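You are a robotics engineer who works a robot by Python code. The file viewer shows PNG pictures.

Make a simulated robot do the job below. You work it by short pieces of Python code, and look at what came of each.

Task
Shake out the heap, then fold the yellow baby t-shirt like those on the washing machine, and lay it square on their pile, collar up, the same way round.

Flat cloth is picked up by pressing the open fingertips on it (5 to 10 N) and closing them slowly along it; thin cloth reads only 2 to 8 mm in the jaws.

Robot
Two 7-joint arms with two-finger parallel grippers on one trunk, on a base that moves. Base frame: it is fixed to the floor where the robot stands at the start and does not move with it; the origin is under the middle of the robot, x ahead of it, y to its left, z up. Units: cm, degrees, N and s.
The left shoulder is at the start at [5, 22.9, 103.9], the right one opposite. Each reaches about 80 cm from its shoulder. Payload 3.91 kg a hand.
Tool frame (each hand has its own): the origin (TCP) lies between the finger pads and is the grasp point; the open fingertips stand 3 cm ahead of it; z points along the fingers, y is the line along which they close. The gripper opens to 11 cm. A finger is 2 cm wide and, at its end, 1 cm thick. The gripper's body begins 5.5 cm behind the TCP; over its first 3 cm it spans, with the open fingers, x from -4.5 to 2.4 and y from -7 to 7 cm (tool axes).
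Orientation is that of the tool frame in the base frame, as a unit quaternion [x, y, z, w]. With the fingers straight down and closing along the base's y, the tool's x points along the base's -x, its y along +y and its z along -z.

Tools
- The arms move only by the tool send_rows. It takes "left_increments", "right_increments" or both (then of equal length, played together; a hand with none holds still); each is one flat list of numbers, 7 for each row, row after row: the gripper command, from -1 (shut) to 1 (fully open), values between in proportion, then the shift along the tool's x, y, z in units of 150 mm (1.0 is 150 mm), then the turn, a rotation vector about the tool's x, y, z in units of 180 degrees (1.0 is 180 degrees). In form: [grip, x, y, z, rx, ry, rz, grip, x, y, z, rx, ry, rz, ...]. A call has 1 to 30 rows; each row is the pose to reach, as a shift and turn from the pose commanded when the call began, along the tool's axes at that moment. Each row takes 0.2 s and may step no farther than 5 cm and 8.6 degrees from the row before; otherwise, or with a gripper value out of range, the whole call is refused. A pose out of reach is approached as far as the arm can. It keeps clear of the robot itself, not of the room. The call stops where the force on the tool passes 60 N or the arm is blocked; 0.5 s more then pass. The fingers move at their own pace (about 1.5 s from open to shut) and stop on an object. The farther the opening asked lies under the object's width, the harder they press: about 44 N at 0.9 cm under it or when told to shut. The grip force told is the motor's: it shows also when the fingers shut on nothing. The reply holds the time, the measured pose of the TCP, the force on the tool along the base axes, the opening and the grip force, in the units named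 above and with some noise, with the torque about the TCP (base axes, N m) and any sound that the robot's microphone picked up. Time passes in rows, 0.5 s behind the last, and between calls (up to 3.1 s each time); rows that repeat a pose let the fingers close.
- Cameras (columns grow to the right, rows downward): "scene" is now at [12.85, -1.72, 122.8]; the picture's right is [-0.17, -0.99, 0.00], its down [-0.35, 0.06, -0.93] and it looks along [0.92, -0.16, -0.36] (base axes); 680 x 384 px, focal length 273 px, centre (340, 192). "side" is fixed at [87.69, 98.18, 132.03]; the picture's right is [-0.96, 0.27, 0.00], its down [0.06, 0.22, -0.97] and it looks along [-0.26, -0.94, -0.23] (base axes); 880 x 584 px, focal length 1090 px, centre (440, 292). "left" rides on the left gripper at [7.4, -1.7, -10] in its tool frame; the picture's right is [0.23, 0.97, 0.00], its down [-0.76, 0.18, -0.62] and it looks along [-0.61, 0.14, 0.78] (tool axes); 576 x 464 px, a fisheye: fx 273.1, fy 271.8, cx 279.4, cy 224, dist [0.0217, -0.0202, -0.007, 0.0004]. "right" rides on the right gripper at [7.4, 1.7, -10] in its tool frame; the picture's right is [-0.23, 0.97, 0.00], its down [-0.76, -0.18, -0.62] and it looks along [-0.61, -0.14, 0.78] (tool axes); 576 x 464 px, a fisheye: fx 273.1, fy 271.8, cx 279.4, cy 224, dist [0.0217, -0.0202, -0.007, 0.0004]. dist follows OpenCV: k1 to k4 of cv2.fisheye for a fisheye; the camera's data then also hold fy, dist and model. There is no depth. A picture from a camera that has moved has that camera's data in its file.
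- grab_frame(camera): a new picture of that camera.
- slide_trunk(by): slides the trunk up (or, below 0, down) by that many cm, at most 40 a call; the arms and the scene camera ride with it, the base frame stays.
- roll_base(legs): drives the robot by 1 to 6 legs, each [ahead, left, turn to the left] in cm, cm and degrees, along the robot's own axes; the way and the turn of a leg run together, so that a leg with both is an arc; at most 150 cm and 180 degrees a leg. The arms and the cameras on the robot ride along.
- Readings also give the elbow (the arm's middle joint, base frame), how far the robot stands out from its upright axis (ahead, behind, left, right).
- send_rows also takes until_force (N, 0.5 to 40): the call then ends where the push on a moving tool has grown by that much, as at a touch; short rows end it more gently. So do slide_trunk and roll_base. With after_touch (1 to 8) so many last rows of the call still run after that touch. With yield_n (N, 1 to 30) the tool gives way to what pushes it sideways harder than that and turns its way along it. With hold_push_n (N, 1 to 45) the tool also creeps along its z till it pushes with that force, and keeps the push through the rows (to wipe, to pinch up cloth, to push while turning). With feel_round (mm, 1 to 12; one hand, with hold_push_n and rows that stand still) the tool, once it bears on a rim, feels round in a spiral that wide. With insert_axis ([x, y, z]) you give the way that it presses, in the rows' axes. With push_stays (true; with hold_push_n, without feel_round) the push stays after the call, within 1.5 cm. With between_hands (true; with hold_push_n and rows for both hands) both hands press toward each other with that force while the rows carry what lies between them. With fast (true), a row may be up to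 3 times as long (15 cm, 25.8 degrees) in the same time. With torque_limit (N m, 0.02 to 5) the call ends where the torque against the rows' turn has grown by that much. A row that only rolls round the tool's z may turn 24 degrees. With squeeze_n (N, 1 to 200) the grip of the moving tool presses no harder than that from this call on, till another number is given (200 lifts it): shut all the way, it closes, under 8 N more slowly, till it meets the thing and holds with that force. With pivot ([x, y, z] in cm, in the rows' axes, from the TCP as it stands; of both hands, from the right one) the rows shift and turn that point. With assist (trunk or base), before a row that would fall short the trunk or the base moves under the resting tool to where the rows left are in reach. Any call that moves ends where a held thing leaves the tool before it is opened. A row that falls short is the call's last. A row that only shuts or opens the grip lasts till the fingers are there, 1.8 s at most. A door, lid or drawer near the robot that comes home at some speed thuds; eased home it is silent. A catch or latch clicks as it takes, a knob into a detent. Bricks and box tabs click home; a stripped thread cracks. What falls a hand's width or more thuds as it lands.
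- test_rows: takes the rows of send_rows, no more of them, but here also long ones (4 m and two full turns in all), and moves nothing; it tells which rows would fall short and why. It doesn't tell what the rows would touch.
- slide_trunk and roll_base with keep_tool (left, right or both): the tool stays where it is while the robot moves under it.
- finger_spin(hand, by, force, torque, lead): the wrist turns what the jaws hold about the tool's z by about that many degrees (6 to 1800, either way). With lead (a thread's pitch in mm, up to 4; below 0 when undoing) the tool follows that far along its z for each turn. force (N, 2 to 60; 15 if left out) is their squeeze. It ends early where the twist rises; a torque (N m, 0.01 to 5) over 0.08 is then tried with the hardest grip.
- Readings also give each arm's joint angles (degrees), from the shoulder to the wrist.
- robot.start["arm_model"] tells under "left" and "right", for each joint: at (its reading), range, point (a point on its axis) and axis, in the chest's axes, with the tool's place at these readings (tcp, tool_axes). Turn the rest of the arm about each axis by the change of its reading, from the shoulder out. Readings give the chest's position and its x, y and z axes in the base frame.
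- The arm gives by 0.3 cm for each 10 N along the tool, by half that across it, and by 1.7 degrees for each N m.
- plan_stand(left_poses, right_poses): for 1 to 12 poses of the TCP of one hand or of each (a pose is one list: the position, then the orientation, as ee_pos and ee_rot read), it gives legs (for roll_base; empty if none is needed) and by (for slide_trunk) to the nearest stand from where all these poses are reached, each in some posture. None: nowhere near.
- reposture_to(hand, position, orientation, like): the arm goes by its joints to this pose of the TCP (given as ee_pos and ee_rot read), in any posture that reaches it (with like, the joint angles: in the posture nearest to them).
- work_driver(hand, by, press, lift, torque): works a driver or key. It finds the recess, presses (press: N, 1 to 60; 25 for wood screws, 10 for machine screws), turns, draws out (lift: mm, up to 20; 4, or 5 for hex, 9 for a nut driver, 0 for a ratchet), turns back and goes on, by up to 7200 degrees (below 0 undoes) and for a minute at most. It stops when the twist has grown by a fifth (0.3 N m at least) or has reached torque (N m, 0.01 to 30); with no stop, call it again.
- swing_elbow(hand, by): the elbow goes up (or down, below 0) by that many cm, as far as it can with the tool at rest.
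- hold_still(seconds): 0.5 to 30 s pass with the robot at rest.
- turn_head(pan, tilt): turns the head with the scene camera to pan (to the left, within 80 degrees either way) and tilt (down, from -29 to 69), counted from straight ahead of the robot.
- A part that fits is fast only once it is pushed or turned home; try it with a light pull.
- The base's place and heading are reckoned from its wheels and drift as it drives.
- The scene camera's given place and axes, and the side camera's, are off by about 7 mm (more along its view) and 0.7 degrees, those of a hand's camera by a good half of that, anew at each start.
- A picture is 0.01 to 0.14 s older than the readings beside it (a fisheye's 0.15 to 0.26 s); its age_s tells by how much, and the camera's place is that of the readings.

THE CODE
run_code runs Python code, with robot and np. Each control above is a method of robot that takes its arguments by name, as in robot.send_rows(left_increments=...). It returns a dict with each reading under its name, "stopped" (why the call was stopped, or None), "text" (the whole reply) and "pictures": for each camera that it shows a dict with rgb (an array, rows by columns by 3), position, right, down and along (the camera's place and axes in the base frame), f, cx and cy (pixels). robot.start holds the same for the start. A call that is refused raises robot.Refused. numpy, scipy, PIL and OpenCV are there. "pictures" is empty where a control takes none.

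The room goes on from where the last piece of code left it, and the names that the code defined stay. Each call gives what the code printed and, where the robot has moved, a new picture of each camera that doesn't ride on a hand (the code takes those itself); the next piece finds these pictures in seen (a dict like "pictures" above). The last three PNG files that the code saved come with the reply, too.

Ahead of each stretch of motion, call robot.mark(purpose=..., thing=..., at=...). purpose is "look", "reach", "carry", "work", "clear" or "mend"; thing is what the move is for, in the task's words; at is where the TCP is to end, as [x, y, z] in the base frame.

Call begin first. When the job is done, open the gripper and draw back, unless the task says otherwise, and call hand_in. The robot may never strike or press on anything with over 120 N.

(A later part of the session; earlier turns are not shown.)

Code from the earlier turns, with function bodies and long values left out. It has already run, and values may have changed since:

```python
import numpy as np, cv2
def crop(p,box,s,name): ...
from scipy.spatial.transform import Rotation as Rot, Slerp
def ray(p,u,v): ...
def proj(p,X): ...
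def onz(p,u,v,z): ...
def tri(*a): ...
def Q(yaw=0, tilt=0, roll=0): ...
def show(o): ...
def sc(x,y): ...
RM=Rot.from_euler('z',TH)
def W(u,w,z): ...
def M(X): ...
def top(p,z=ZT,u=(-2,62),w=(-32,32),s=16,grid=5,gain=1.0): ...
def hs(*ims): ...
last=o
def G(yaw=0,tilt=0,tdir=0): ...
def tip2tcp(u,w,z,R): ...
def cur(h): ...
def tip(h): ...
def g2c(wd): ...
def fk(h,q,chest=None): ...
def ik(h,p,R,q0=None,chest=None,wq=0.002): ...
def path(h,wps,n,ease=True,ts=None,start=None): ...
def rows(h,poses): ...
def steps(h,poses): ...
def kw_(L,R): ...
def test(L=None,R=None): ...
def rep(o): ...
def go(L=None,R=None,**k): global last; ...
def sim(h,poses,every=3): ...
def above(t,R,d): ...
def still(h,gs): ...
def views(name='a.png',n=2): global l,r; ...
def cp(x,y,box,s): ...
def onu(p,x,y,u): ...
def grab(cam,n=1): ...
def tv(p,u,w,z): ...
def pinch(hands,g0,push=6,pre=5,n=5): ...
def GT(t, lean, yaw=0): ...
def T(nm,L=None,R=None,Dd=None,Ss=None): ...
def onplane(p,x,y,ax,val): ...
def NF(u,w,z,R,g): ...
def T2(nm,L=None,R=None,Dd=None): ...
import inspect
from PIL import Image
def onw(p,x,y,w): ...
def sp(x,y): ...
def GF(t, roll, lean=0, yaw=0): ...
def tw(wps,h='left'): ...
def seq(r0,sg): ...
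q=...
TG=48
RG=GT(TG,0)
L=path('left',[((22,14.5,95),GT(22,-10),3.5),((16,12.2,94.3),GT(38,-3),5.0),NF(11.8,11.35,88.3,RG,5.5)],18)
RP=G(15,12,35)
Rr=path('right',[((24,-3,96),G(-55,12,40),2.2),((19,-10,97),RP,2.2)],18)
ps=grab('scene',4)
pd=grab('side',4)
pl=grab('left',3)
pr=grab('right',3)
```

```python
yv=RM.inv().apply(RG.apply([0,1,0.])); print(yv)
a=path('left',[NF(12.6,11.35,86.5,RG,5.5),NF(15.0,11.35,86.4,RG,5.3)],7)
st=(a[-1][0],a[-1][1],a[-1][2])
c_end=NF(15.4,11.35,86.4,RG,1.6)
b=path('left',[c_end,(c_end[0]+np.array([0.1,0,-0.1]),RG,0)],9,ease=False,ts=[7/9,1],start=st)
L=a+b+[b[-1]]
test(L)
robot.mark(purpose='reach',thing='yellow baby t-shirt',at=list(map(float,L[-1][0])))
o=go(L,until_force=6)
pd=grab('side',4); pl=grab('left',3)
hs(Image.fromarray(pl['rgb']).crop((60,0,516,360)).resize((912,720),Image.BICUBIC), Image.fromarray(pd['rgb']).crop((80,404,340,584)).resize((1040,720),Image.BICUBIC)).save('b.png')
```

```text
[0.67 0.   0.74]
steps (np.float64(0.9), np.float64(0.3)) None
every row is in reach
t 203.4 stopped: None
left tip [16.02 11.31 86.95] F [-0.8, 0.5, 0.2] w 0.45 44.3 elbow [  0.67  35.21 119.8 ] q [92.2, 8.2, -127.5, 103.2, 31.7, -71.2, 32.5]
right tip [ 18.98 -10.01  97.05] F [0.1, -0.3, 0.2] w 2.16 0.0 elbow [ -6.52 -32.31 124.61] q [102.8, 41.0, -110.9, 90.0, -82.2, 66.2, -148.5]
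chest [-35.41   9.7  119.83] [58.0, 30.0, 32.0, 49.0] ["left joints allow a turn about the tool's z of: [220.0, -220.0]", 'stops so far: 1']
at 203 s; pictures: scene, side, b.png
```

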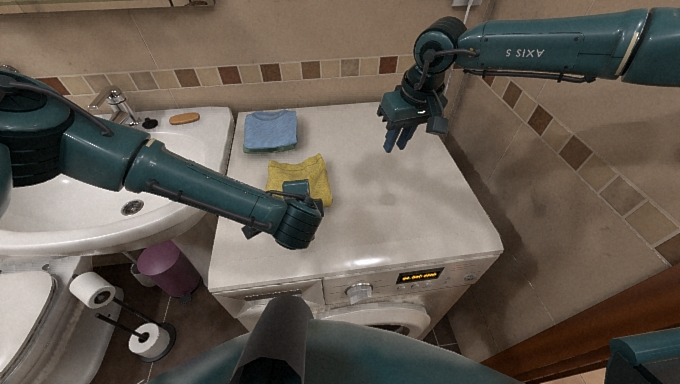

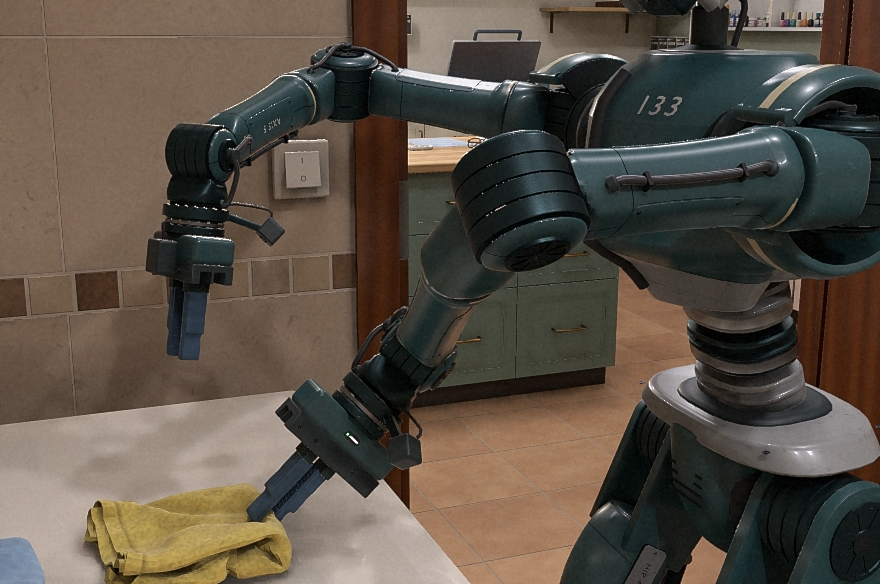

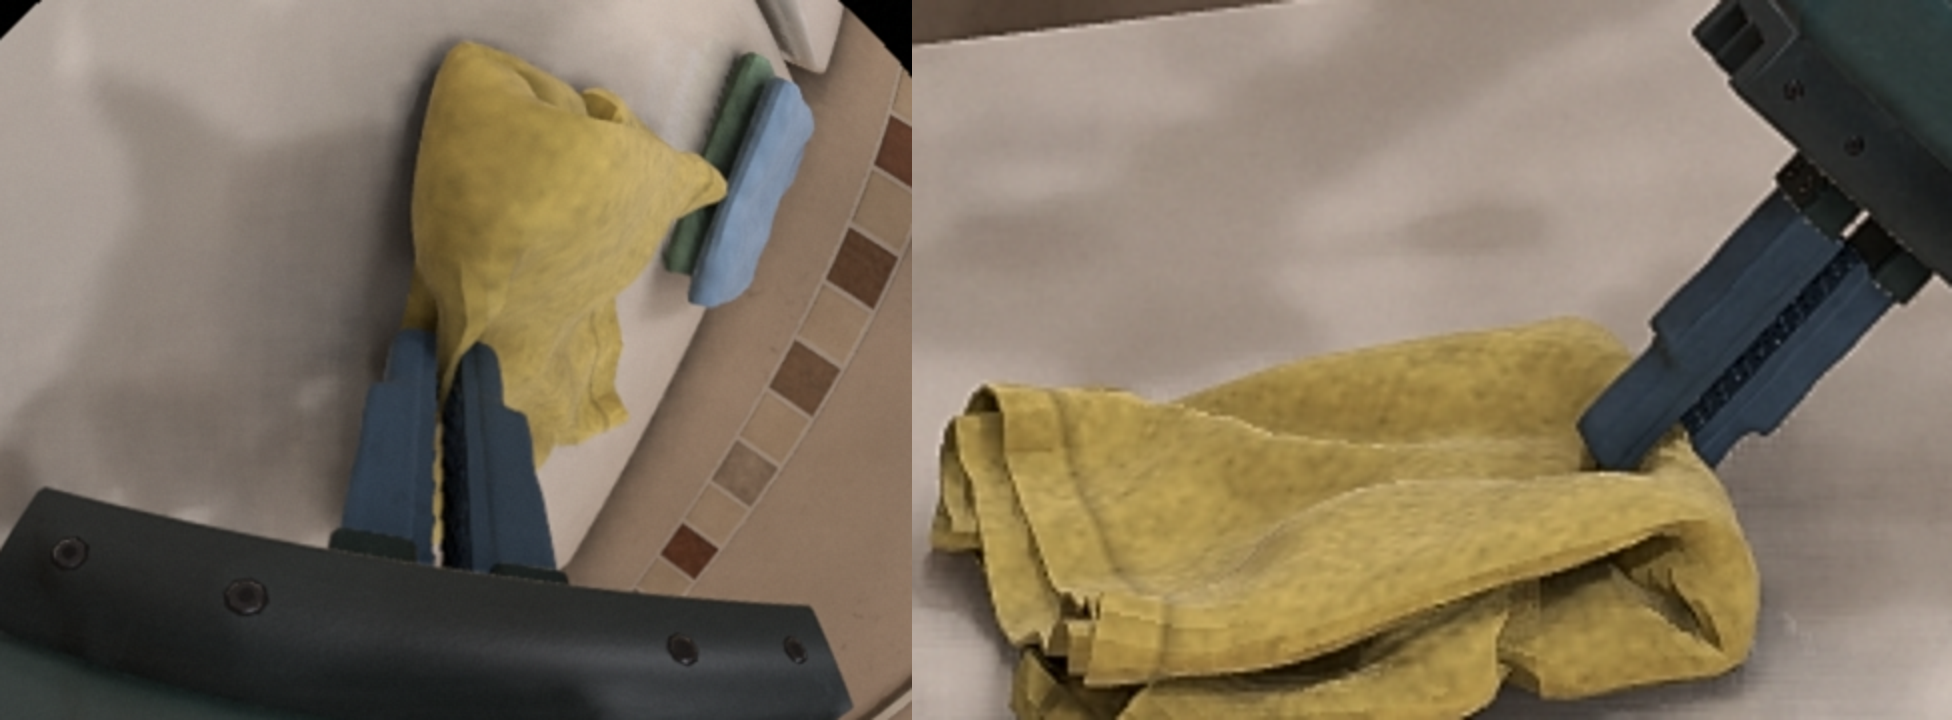

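```python
L=path('left',[((18,11.3,93),GF(43,0),0),((21.5,11.4,99.5),GF(33,0),0),((25,12,106),GF(20,0),0)],16)
test(L)
robot.mark(purpose='carry',thing='yellow baby t-shirt',at=list(map(float,L[-1][0])))
o=go(L)
ps=grab('scene',4); pd=grab('side',4); pl=grab('left',3)
hs(Image.fromarray(pl['rgb']).crop((60,0,516,360)).resize((912,720),Image.BICUBIC), Image.fromarray(pd['rgb']).crop((40,320,300,584)).resize((780,792),Image.BICUBIC)).save('b.png')
crop(ps,(210,60,370,220),5,'a.png')
```

```text
steps (np.float64(1.8), np.float64(2.9)) None
every row is in reach
t 207.1 stopped: None
left tip [ 24.89  12.   106.03] F [-0.2, 0.0, -0.7] w 0.44 44.3 elbow [ -0.73  35.96 128.89] q [108.1, 10.2, -106.4, 69.9, 93.9, -73.7, -29.8]
right tip [ 18.98 -10.02  97.05] F [0.2, -0.2, 0.2] w 2.16 0.0 elbow [ -6.51 -32.21 125.01] q [103.6, 40.8, -112.2, 90.0, -81.5, 65.5, -148.6]
chest [-35.41   9.69 119.89] [63.0, 30.0, 33.0, 49.0] ["left joints allow a turn about the tool's z of: [140.0, -200.0]", 'stops so far: 1']
at 208 s; pictures: scene, side, b.png, a.png
```

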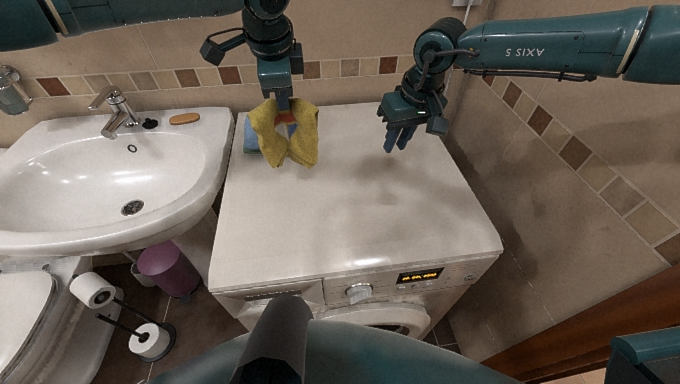

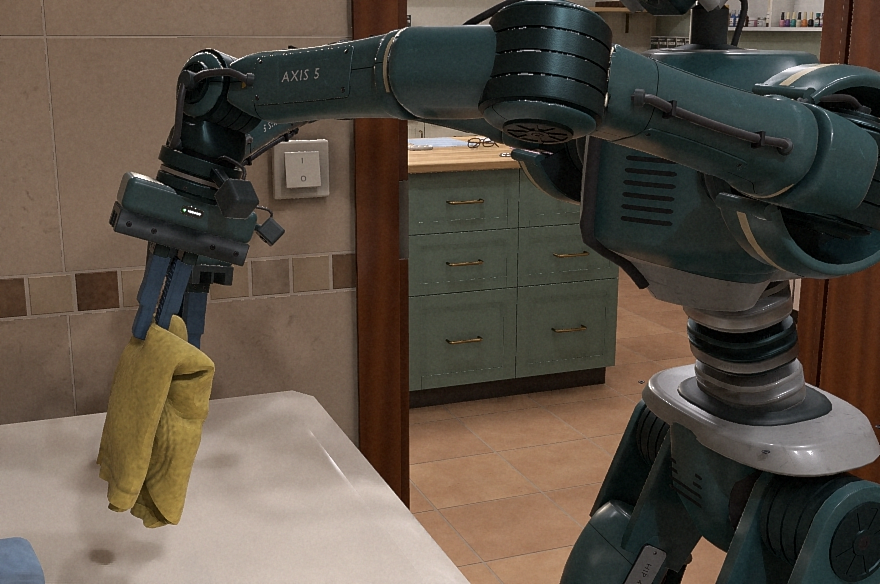

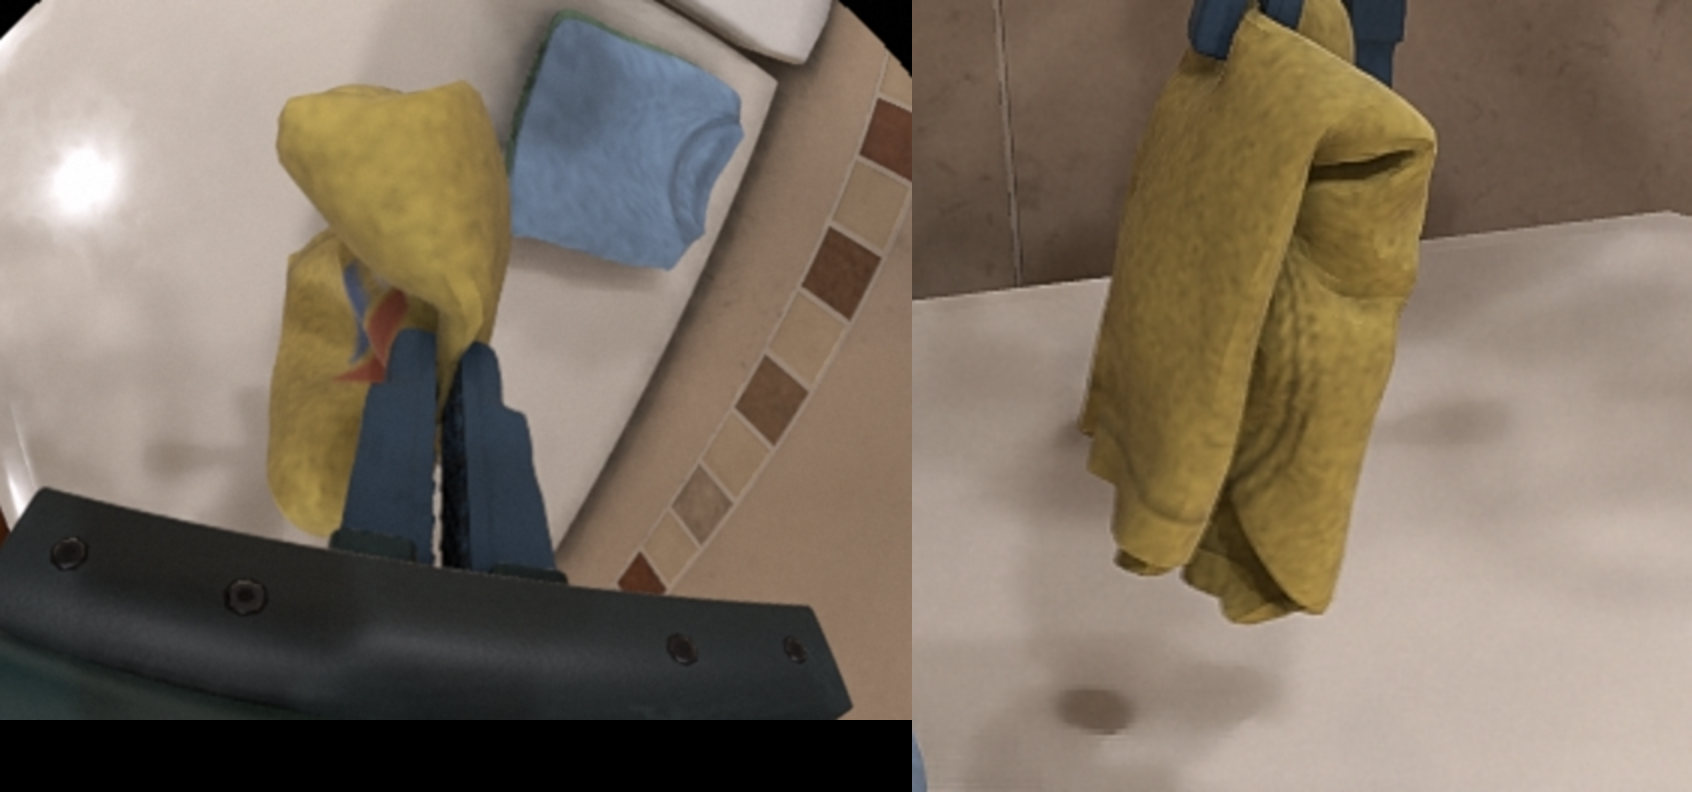

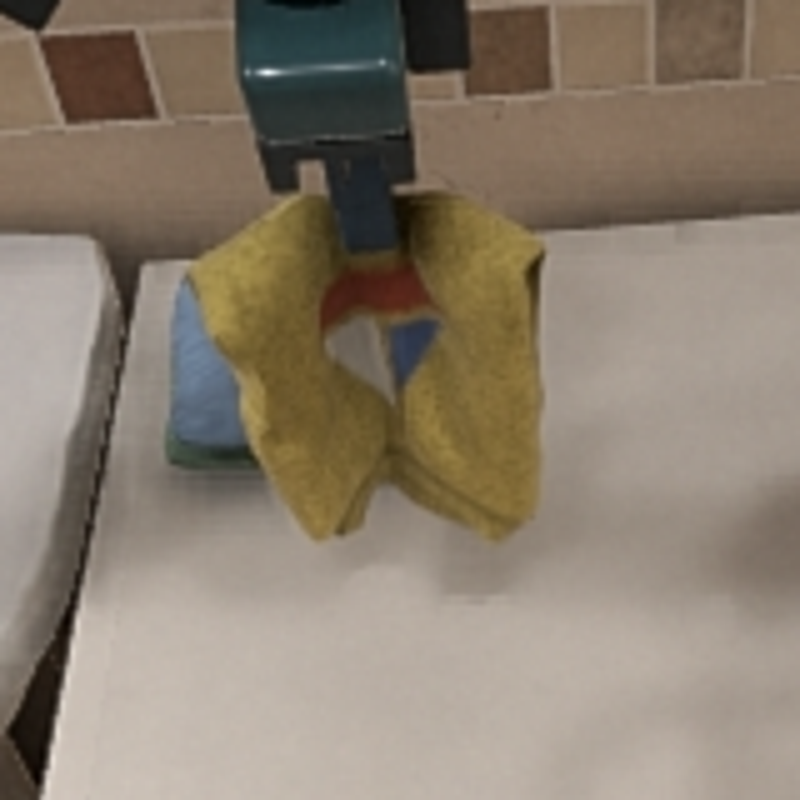

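```python
for nm,(x,y),w in [('collar end',(40+(1240-912)/3,320+622/3),14),('hem end',(40+(1150-912)/3,320+574/3),17),('roll end L',(40+(1435-912)/3,320+140/3),18.5)]:
    print(nm,onplane(pd,x,y,1,w).round(1))
pl_hang=pl
hs(top(pl,88.3,(30,60),(3,33),24),top(pl,87.3,(30,60),(3,33),24)).save('a.png')
```

```text
collar end [26.  14.  89.4]
hem end [28.7 17.  92.7]
roll end L [ 20.4  18.5 104.9]
at 208 s; pictures: a.png
```

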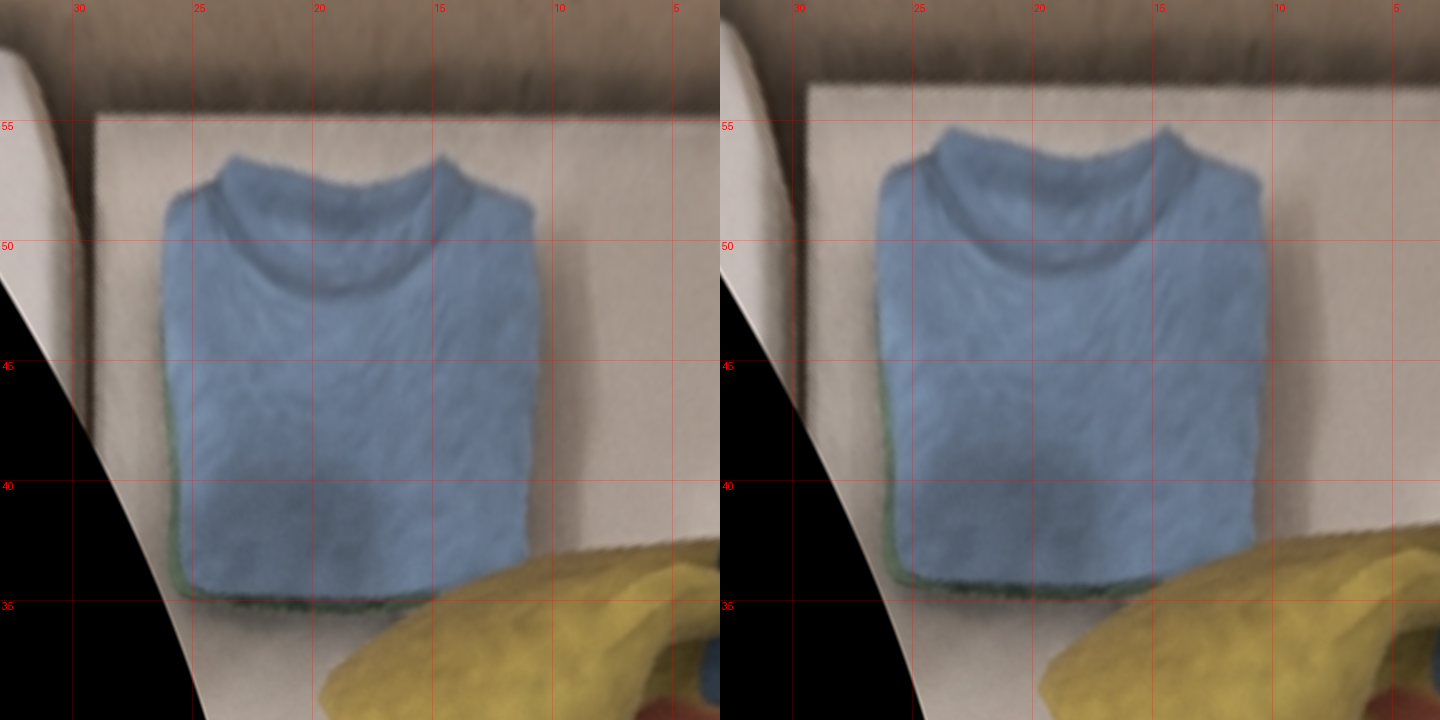

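```python
L=path('left',[((27,13,107.3),GF(18,-45),0),((30,14.8,108.5),GF(20,-90),0),((34.5,16.6,109),GF(31,-135),0),((41,18,108.8),GF(49,-170),0),((45,18.4,107.8),GF(63,-180),0)],30)
test(L); sim('left',L,5)
```

```text
steps (np.float64(1.4), np.float64(8.0)) None
every row is in reach
left 4 err 0.00 [ 108.    9. -106.   67.   95.  -75.  -16.] elbow [ -0.68  35.48 128.94] wrist [ 18.32  12.23 127.28]
left 9 err 0.00 [ 108.    8. -106.   59.   98.  -76.   17.] elbow [ -0.6   34.69 128.91] wrist [ 20.68  13.45 128.5 ]
left 14 err 0.00 [ 108.    8. -108.   54.   98.  -73.   52.] elbow [ -0.59  34.57 128.89] wrist [ 22.46  15.26 129.07]
left 19 err 0.00 [ 108.    9. -110.   53.   92.  -64.   92.] elbow [ -0.55  35.1  128.62] wrist [ 23.16  16.63 127.83]
left 24 err 0.00 [ 103.    9. -113.   52.   73.  -48.  137.] elbow [  0.03  35.38 126.19] wrist [ 24.4   18.03 123.12]
left 29 err 0.00 [  97.    7. -114.   47.   51.  -38.  163.] elbow [  0.59  34.57 123.  ] wrist [ 25.4   18.4  117.79]
at 208 s; pictures: scene, side
```

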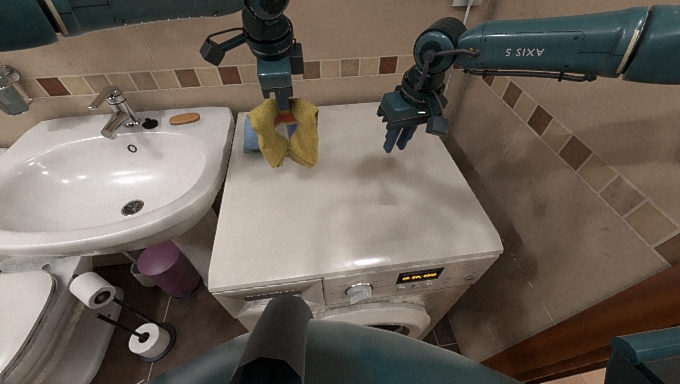

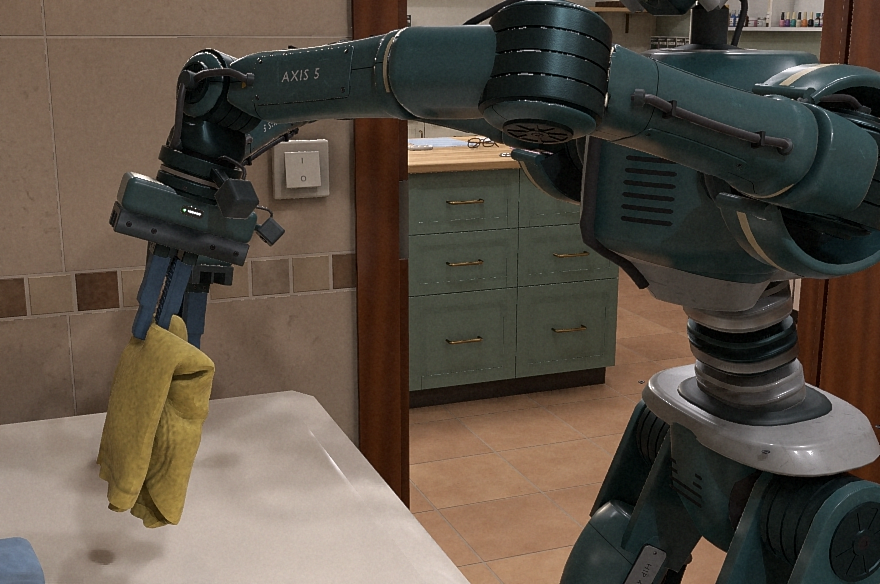

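```python
robot.mark(purpose='carry',thing='yellow baby t-shirt',at=list(map(float,L[-1][0])))
o=go(L)
ps=grab('scene',4); pd=grab('side',4); pl=grab('left',3)
hs(Image.fromarray(pl['rgb']).crop((0,0,516,400)).resize((1032,800),Image.BICUBIC), Image.fromarray(ps['rgb']).crop((220,40,340,170)).resize((720,780),Image.BICUBIC)).save('b.png')
```

```text
t 214.9 stopped: None
left tip [ 45.03  18.44 107.87] F [-1.0, 0.4, -0.2] w 0.41 44.4 elbow [  0.52  34.76 122.91] q [97.1, 7.8, -113.0, 47.7, 50.1, -37.7, 162.8]
right tip [ 18.98 -10.    97.06] F [0.0, -0.3, 0.0] w 2.16 0.0 elbow [ -6.51 -32.19 124.91] q [103.7, 40.8, -112.1, 90.0, -81.4, 65.6, -148.7]
chest [-35.41   9.71 119.79] [81.0, 30.0, 33.0, 49.0] ["left joints allow a turn about the tool's z of: [340.0, -80.0]", 'stops so far: 1']
at 215 s; pictures: scene, side, b.png
```

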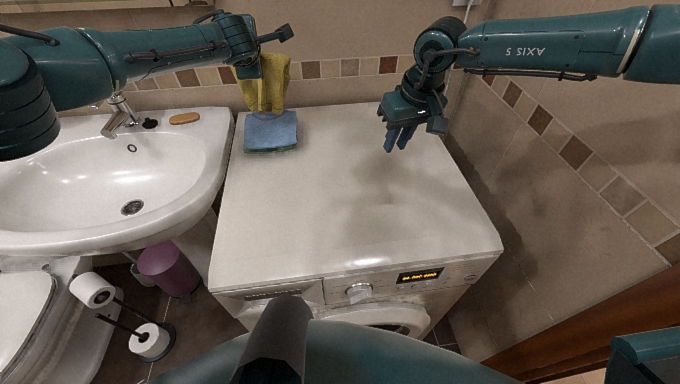

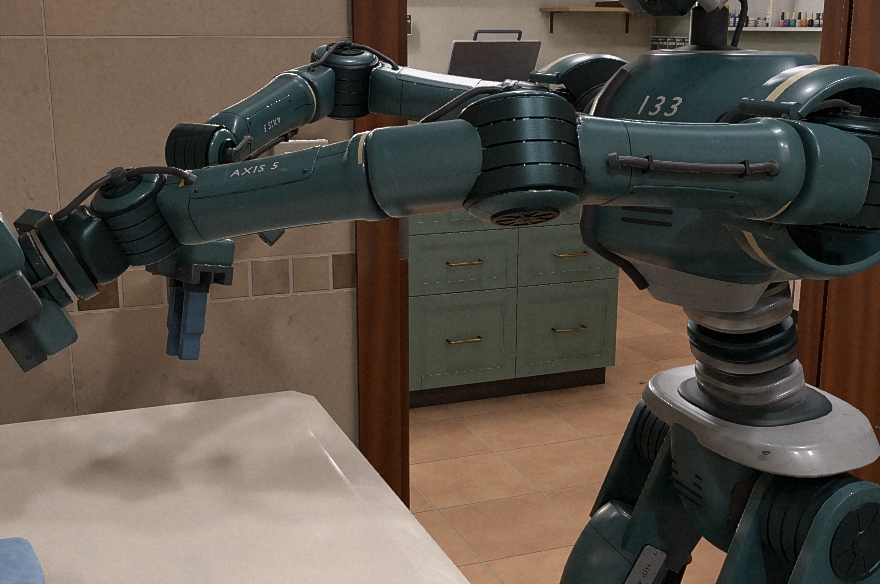

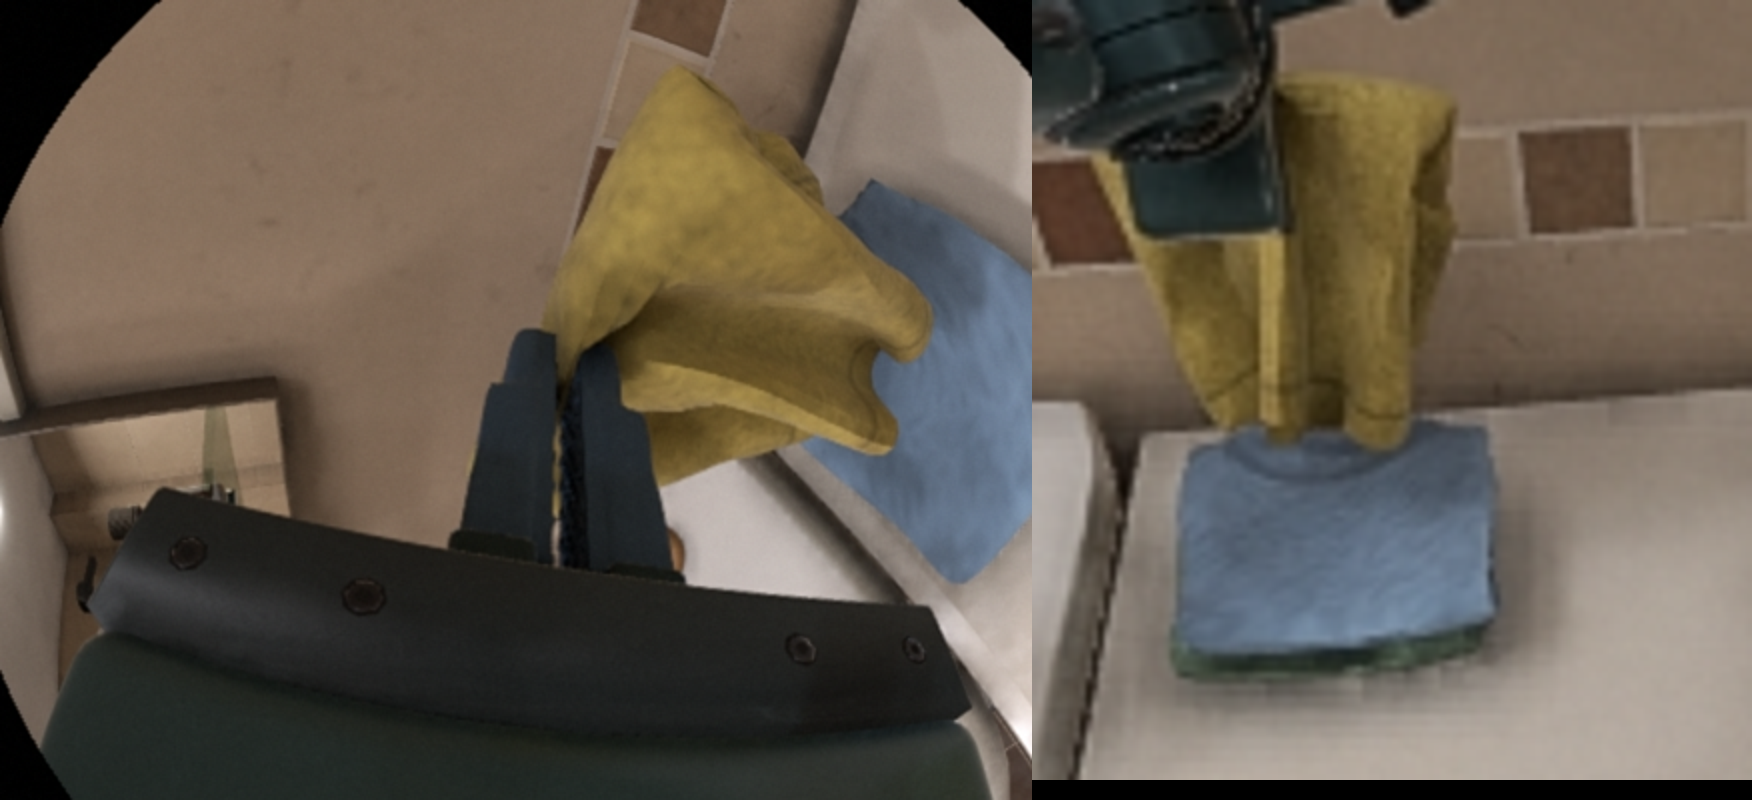

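```python
def T2(a,b):
    X,e=tri((pl,a[0]/2,a[1]/2),(ps,220+(b[0]-1032)/6,40+b[1]/6)); return M(X).round(1),e
print('R ridge',T2((905,358),(1385,450)))
print('L ridge',T2((880,452),(1285,442)))
print('R nose corner',T2((680,68),(1455,100)))
print('R shoulder?',T2((815,190),(1415,340)))
print('blue R shoulder',T2((873,182),(1487,425)))
print('blue near L',T2((962,582),(1178,632)))
print(M(pl['position']))
crop(pl,(300,20,520,300),5,'a.png')
pr=grab('right',3); Image.fromarray(pr['rgb']).save('c.png')
```

```text
R ridge (array([42.4, 15.7, 93. ]), [1.02, 1.02])
L ridge (array([40.6, 19.3, 94.9]), [0.64, 0.64])
R nose corner (array([ 45.7,   9.8, 106.4]), [0.13, 0.13])
R shoulder? (array([49.7, 12.7, 93.9]), [0.43, 0.43])
blue R shoulder (array([50.2, 10.4, 88.7]), [0.21, 0.21])
blue near L (array([34.8, 24.2, 89.3]), [0.01, 0.01])
[ 34.12  11.18 115.31]
at 215 s; pictures: a.png, c.png
```

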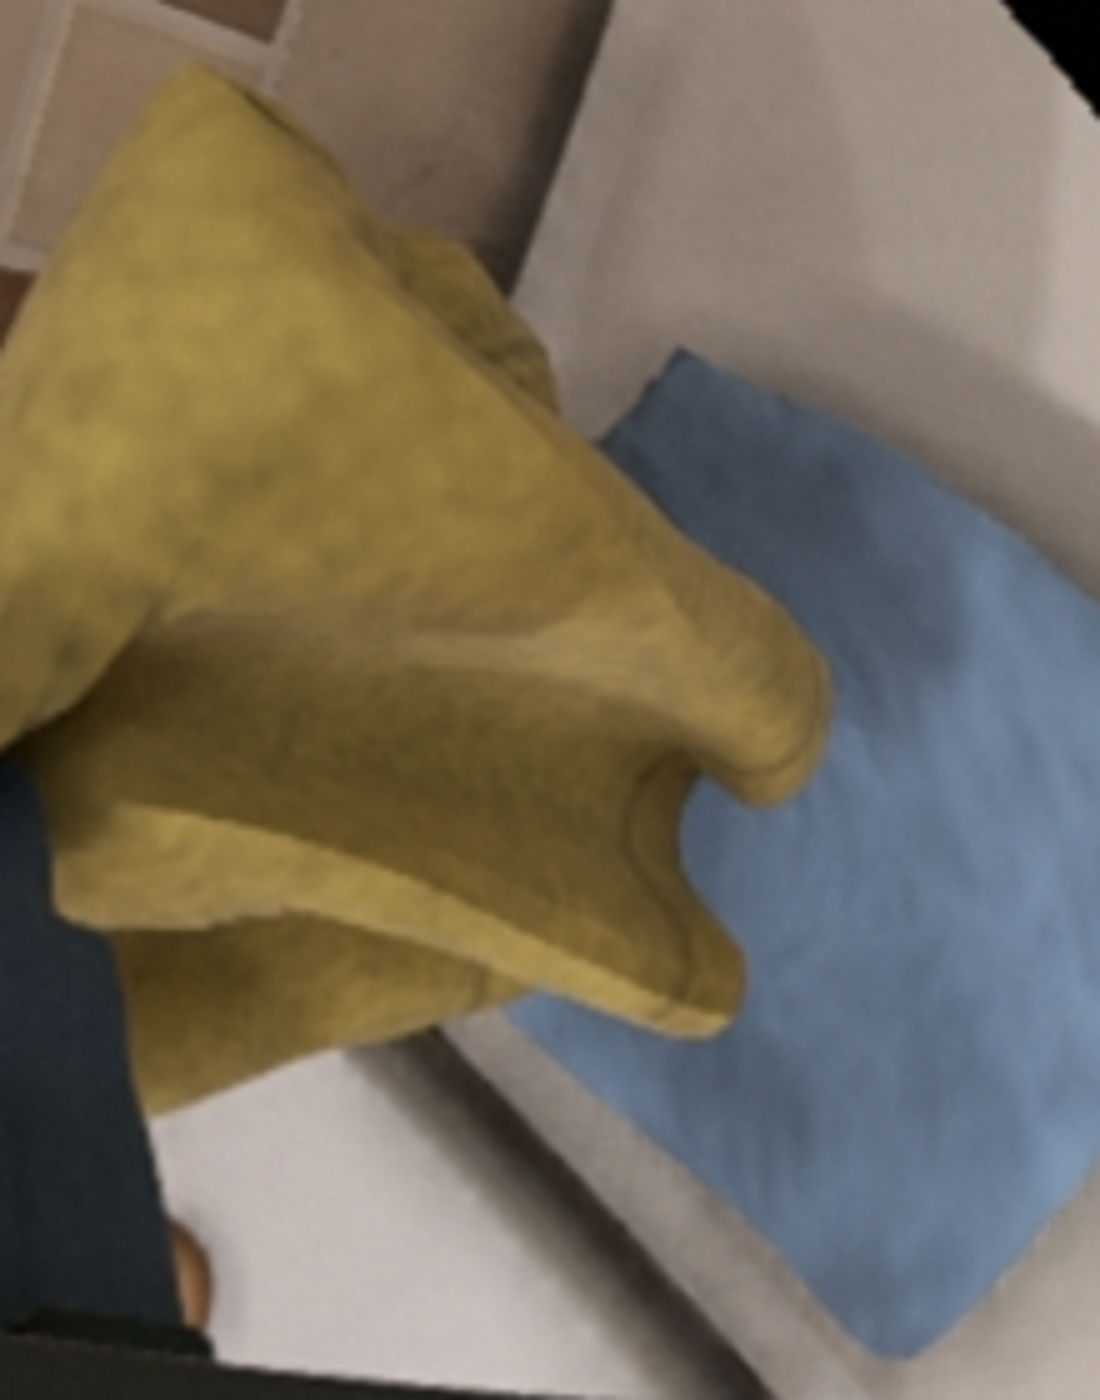

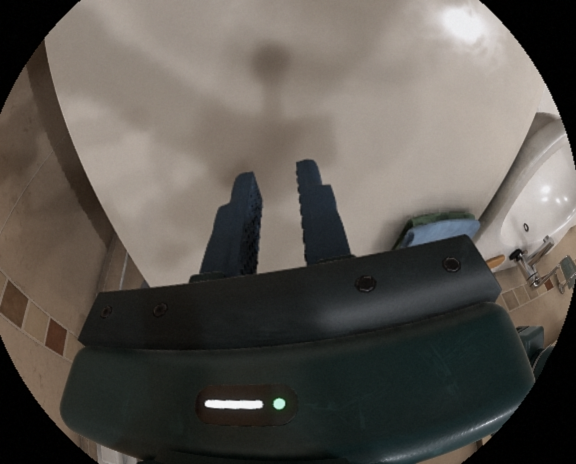

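```python
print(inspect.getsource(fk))
ch=np.array(last['chest position'],float) if 'chest position' in last else None
print([k for k in last.keys()])
for dz in (0,-8,-14):
  for t in (70,80,90):
    best=None
    for u in np.arange(48,55,0.5):
        R=GF(t,-180); 
        c=None if dz==0 else ch+np.array([0,0,dz])
        q,e,pts=ik('left',tip2tcp(u,18.4,103.5,R),R,None,c)
        if e<0.05 and q[3]>14: best=(u,q.round(0),M(pts[3]).round(0))
    print(dz,t,best)
```

```text
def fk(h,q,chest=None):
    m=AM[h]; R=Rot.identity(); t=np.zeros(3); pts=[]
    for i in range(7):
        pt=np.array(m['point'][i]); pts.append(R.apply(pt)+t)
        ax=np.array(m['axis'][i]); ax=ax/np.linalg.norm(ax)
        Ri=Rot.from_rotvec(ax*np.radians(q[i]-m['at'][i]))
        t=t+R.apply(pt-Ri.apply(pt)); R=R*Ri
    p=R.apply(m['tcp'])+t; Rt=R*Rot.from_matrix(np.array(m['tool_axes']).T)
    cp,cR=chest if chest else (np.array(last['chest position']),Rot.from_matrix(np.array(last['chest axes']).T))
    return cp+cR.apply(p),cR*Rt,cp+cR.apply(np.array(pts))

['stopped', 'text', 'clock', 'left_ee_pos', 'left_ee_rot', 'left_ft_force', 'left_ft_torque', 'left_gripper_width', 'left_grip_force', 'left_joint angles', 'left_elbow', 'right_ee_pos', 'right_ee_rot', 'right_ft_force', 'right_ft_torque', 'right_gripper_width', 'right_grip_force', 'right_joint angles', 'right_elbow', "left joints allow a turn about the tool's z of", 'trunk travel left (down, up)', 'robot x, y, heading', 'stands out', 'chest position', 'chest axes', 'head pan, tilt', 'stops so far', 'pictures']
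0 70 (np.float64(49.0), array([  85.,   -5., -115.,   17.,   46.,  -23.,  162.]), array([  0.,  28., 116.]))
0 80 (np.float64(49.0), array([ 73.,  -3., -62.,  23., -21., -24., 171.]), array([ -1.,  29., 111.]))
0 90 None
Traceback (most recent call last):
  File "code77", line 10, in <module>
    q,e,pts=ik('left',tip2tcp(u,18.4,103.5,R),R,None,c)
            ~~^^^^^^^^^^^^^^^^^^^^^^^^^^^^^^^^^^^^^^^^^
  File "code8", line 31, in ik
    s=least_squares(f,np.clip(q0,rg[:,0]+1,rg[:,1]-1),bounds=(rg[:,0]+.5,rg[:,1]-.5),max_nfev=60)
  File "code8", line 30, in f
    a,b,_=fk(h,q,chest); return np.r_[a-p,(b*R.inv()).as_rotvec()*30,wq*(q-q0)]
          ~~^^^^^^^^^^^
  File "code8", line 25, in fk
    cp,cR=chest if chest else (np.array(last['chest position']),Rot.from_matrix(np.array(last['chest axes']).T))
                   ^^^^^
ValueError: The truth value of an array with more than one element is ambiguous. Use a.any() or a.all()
at 215 s; pictures: none, as the robot has not moved
```

```python
cR=Rot.from_matrix(np.array(last['chest axes']).T)
for dz in (0,-6,-12,-18):
  for t in (65,72,80,88):
    best=None
    for u in np.arange(46,55,0.5):
        R=GF(t,-180)
        q,e,pts=ik('left',tip2tcp(u,18.4,103.5,R),R,None,(ch+np.array([0,0,dz]),cR))
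        if e<0.05 and q[3]>12: best=(float(u),q.round(0),M(pts[3]).round(0))
    print(dz,t,best)
for u in (48.5,49,49.5,50):
    print(u,end=' '); tw([((u,18.4,105),GF(72,-180),0),((u,18.4,103),GF(72,-180),0)])
```

```text
0 65 (48.5, array([  86.,   -5., -110.,   18.,   57.,  -26.,  147.]), array([  0.,  28., 117.]))
0 72 (49.0, array([  85.,   -4., -117.,   20.,   39.,  -23.,  171.]), array([  0.,  28., 116.]))
0 80 (49.0, array([ 73.,  -3., -62.,  23., -21., -24., 171.]), array([ -1.,  29., 111.]))
0 88 (47.5, array([ 59.,  -7., -26.,  33., -63., -20., 171.]), array([ -3.,  28., 106.]))
-6 65 (49.0, array([  91.,   -6., -104.,   16.,   63.,  -30.,  136.]), array([  0.,  27., 114.]))
-6 72 (50.0, array([  89.,   -7., -110.,   12.,   55.,  -23.,  148.]), array([  0.,  26., 112.]))
-6 80 (50.0, array([ 83.,  -2., -89.,  22.,   8., -25., 171.]), array([  0.,  29., 110.]))
-6 88 (49.5, array([ 71.,  -4., -45.,  27., -41., -23., 171.]), array([ -1.,  29., 105.]))
-12 65 (48.5, array([  97.,   -3., -102.,   21.,   65.,  -36.,  134.]), array([  0.,  29., 111.]))
-12 72 (50.0, array([  94.,   -7., -106.,   14.,   60.,  -27.,  139.]), array([  0.,  27., 110.]))
-12 80 (50.5, array([  94.,   -4., -116.,   20.,   40.,  -23.,  169.]), array([  0.,  28., 109.]))
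-12 88 (51.0, array([ 83.,  -7., -57.,  15., -26., -20., 171.]), array([  0.,  27., 105.]))
-18 65 (48.0, array([102.,  -6., -97.,  15.,  70., -40., 124.]), array([ -0.,  27., 108.]))
-18 72 (49.0, array([ 101.,   -3., -105.,   22.,   62.,  -33.,  139.]), array([  0.,  29., 107.]))
-18 80 (50.5, array([  98.,   -6., -110.,   15.,   54.,  -24.,  150.]), array([  0.,  27., 105.]))
-18 88 (51.0, array([ 93.,  -6., -97.,  15.,  17., -21., 171.]), array([  0.,  27., 103.]))
48.5 every row is in reach
49 every row is in reach
49.5 every row is in reach
50 left hand would fall short: row 1, 2 (row 1: the arm is stretched; short by 0.5 cm and 1.0 degrees; the last pose is in reach with the trunk moved by -5.0 cm; with assist the robot looks for a place from which the rows are in reach)
at 215 s; pictures: scene, side
```

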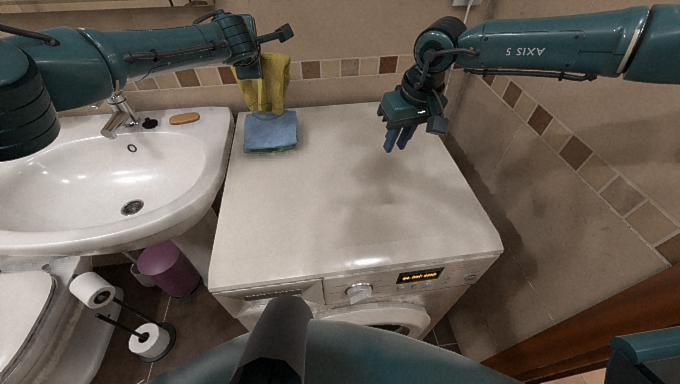

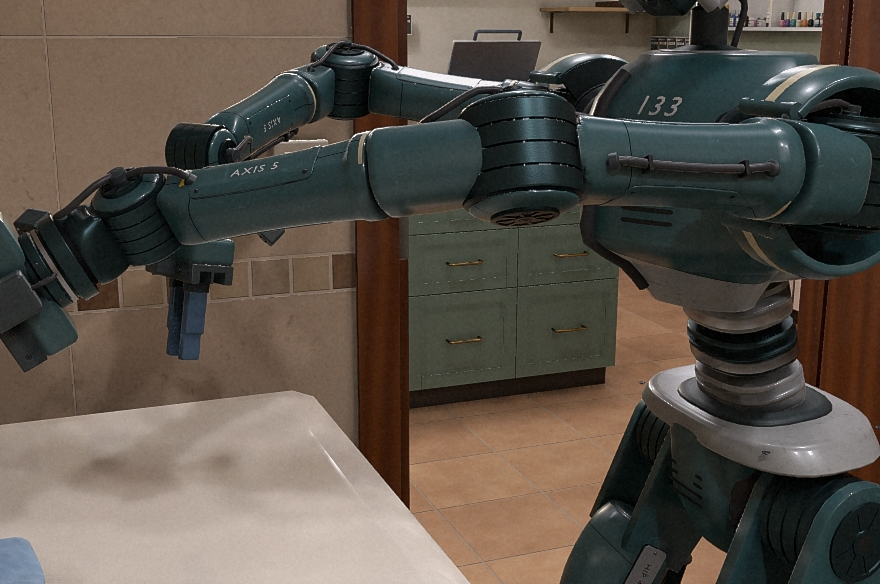

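```python
def fakecam(h,p,R):
    c=dict(pr if h=='right' else pl); s=1 if h=='right' else -1
    c['position']=p+R.apply([7.4,1.7*s,-10]); c['right']=R.apply([-0.23*s,0.97,0]); c['down']=R.apply([-0.76,-0.18*s,-0.62]); c['along']=R.apply([-0.61,-0.14*s,0.78]); return c
tg=np.array([W(47,18,89),W(54,18,89),W(36,18,89),W(50,18,103)])
for tp in [(30,-6,94),(33,-4,94)]:
  for yaw,ti,td in [(15,45,50),(15,55,50),(25,50,60),(0,50,60),(30,55,55),(0,55,45)]:
    R=G(yaw,ti,td); p=tip2tcp(*tp,R); q,e,pts=ik('right',p,R); c=fakecam('right',p,R)
    print(tp,(yaw,ti,td),round(e,2),q.round(0),'elb',M(pts[3]).round(0),'cam',M(c['position']).round(0),proj(c,tg).round(0).tolist())
```

```text
(30, -6, 94) (15, 45, 50) 0.26 [  68.   39.  -71.   72.  -90.   47. -171.] elb [ -7. -31. 111.] cam [ 17. -12. 100.] [[373.0, 162.0], [355.0, 185.0], [409.0, 113.0], [416.0, 242.0]]
(30, -6, 94) (15, 55, 50) 1.69 [  62.   42.  -68.   78.  -90.   37. -171.] elb [ -9. -33. 109.] cam [ 17. -13.  97.] [[351.0, 137.0], [333.0, 159.0], [388.0, 90.0], [397.0, 213.0]]
(30, -6, 94) (25, 50, 60) 5.14 [  67.   41.  -71.   79.  -90.   44. -171.] elb [ -8. -32. 111.] cam [ 19. -15.  98.] [[338.0, 170.0], [319.0, 193.0], [378.0, 124.0], [380.0, 247.0]]
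(30, -6, 94) (0, 50, 60) 0.01 [  67.   37.  -70.   64.  -72.   50. -171.] elb [ -7. -31. 110.] cam [ 18. -12. 101.] [[368.0, 142.0], [360.0, 171.0], [382.0, 82.0], [438.0, 203.0]]
(30, -6, 94) (30, 55, 55) 5.32 [  74.   45.  -87.   84.  -90.   27. -171.] elb [ -8. -34. 113.] cam [ 18. -15.  97.] [[328.0, 156.0], [306.0, 175.0], [375.0, 117.0], [361.0, 236.0]]
(30, -6, 94) (0, 55, 45) 0.0 [  78.   44.  -96.   78.  -72.   22. -163.] elb [ -8. -34. 115.] cam [ 16. -11.  98.] [[368.0, 112.0], [356.0, 137.0], [393.0, 58.0], [429.0, 183.0]]
(33, -4, 94) (15, 45, 50) 1.04 [  70.   32.  -73.   64.  -90.   47. -171.] elb [ -5. -28. 111.] cam [ 20. -10. 100.] [[373.0, 154.0], [354.0, 180.0], [412.0, 99.0], [420.0, 241.0]]
(33, -4, 94) (15, 55, 50) 2.27 [  65.   36.  -70.   71.  -90.   36. -171.] elb [ -7. -30. 109.] cam [ 20. -11.  97.] [[352.0, 130.0], [333.0, 155.0], [392.0, 77.0], [402.0, 213.0]]
(33, -4, 94) (25, 50, 60) 5.79 [  69.   36.  -73.   72.  -90.   44. -171.] elb [ -6. -30. 111.] cam [ 22. -13.  98.] [[340.0, 162.0], [319.0, 187.0], [383.0, 110.0], [386.0, 246.0]]
(33, -4, 94) (0, 50, 60) 0.49 [  61.   26.  -49.   54.  -90.   59. -171.] elb [ -5. -26. 107.] cam [ 21. -10. 101.] [[365.0, 134.0], [357.0, 166.0], [379.0, 67.0], [441.0, 200.0]]
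(33, -4, 94) (30, 55, 55) 5.86 [  74.   39.  -87.   77.  -90.   28. -171.] elb [ -6. -31. 113.] cam [ 21. -13.  97.] [[332.0, 149.0], [307.0, 171.0], [383.0, 105.0], [367.0, 236.0]]
(33, -4, 94) (0, 55, 45) 0.0 [  77.   37.  -92.   69.  -70.   25. -166.] elb [ -5. -31. 114.] cam [19. -9. 98.] [[366.0, 106.0], [354.0, 134.0], [393.0, 45.0], [432.0, 183.0]]
at 215 s; pictures: none, as the robot has not moved
```

```python
L=path('left',[((48.3,18.4,107.3),GF(69,-180),0),((49.3,18.4,104.8),GF(72,-180),0)],12)
RO=G(-3,45,45)
Rr=path('right',[((33,-4,95),RO,2.2)],12)
test(L,Rr); sim('right',Rr,12)
c=fakecam('right',*Rr[-1][:2]); print(M(c['position']),proj(c,tg).round(0).tolist())
r_=robot.test_rows(**kw_(L,Rr))['text']
if 'every row' in r_:
    robot.mark(purpose='carry',thing='yellow baby t-shirt',at=list(map(float,L[-1][0])))
    o=go(L,Rr)
    def look3(nm='b.png'):
        global ps,pl,pr
        ps=grab('scene',4); pl=grab('left',3); pr=grab('right',3)
        hs(Image.fromarray(pl['rgb']).crop((200,0,576,376)).resize((752,752),Image.BICUBIC), Image.fromarray(ps['rgb']).crop((220,50,340,170)).resize((720,720),Image.BICUBIC)).save(nm)
        Image.fromarray(pr['rgb']).crop((290,50,530,290)).resize((960,960),Image.BICUBIC).rotate(180).save('c.png')
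    look3()
```

```text
steps (np.float64(0.8), np.float64(1.1)) (np.float64(1.5), np.float64(4.0))
every row is in reach
right 11 err 0.00 [  85.   34.  -99.   66.  -73.   34. -155.] elbow [ -3.88 -28.87 117.02] wrist [ 22.   -15.   110.56]
[ 19.96  -7.65 101.58] [[388.0, 117.0], [378.0, 147.0], [407.0, 51.0], [457.0, 196.0]]
t 218.0 stopped: None
left tip [ 49.23  18.35 104.77] F [-1.4, 0.6, -0.6] w 0.41 43.7 elbow [  0.31  27.92 116.62] q [85.0, -4.7, -109.0, 18.1, 39.1, -23.0, 162.9]
right tip [32.96 -4.01 94.94] F [-0.4, -0.9, 0.7] w 2.16 0.0 elbow [ -3.93 -28.84 116.9 ] q [84.2, 33.5, -97.9, 65.8, -74.2, 34.7, -154.4]
chest [-35.43   9.71 119.85] [85.0, 30.0, 30.0, 45.0] ["left joints allow a turn about the tool's z of: [340.0, -10.0]", "right joints allow a turn about the tool's z of: [360.0, -20.0]", 'stops so far: 1']
at 219 s; pictures: scene, side, b.png, c.png
```

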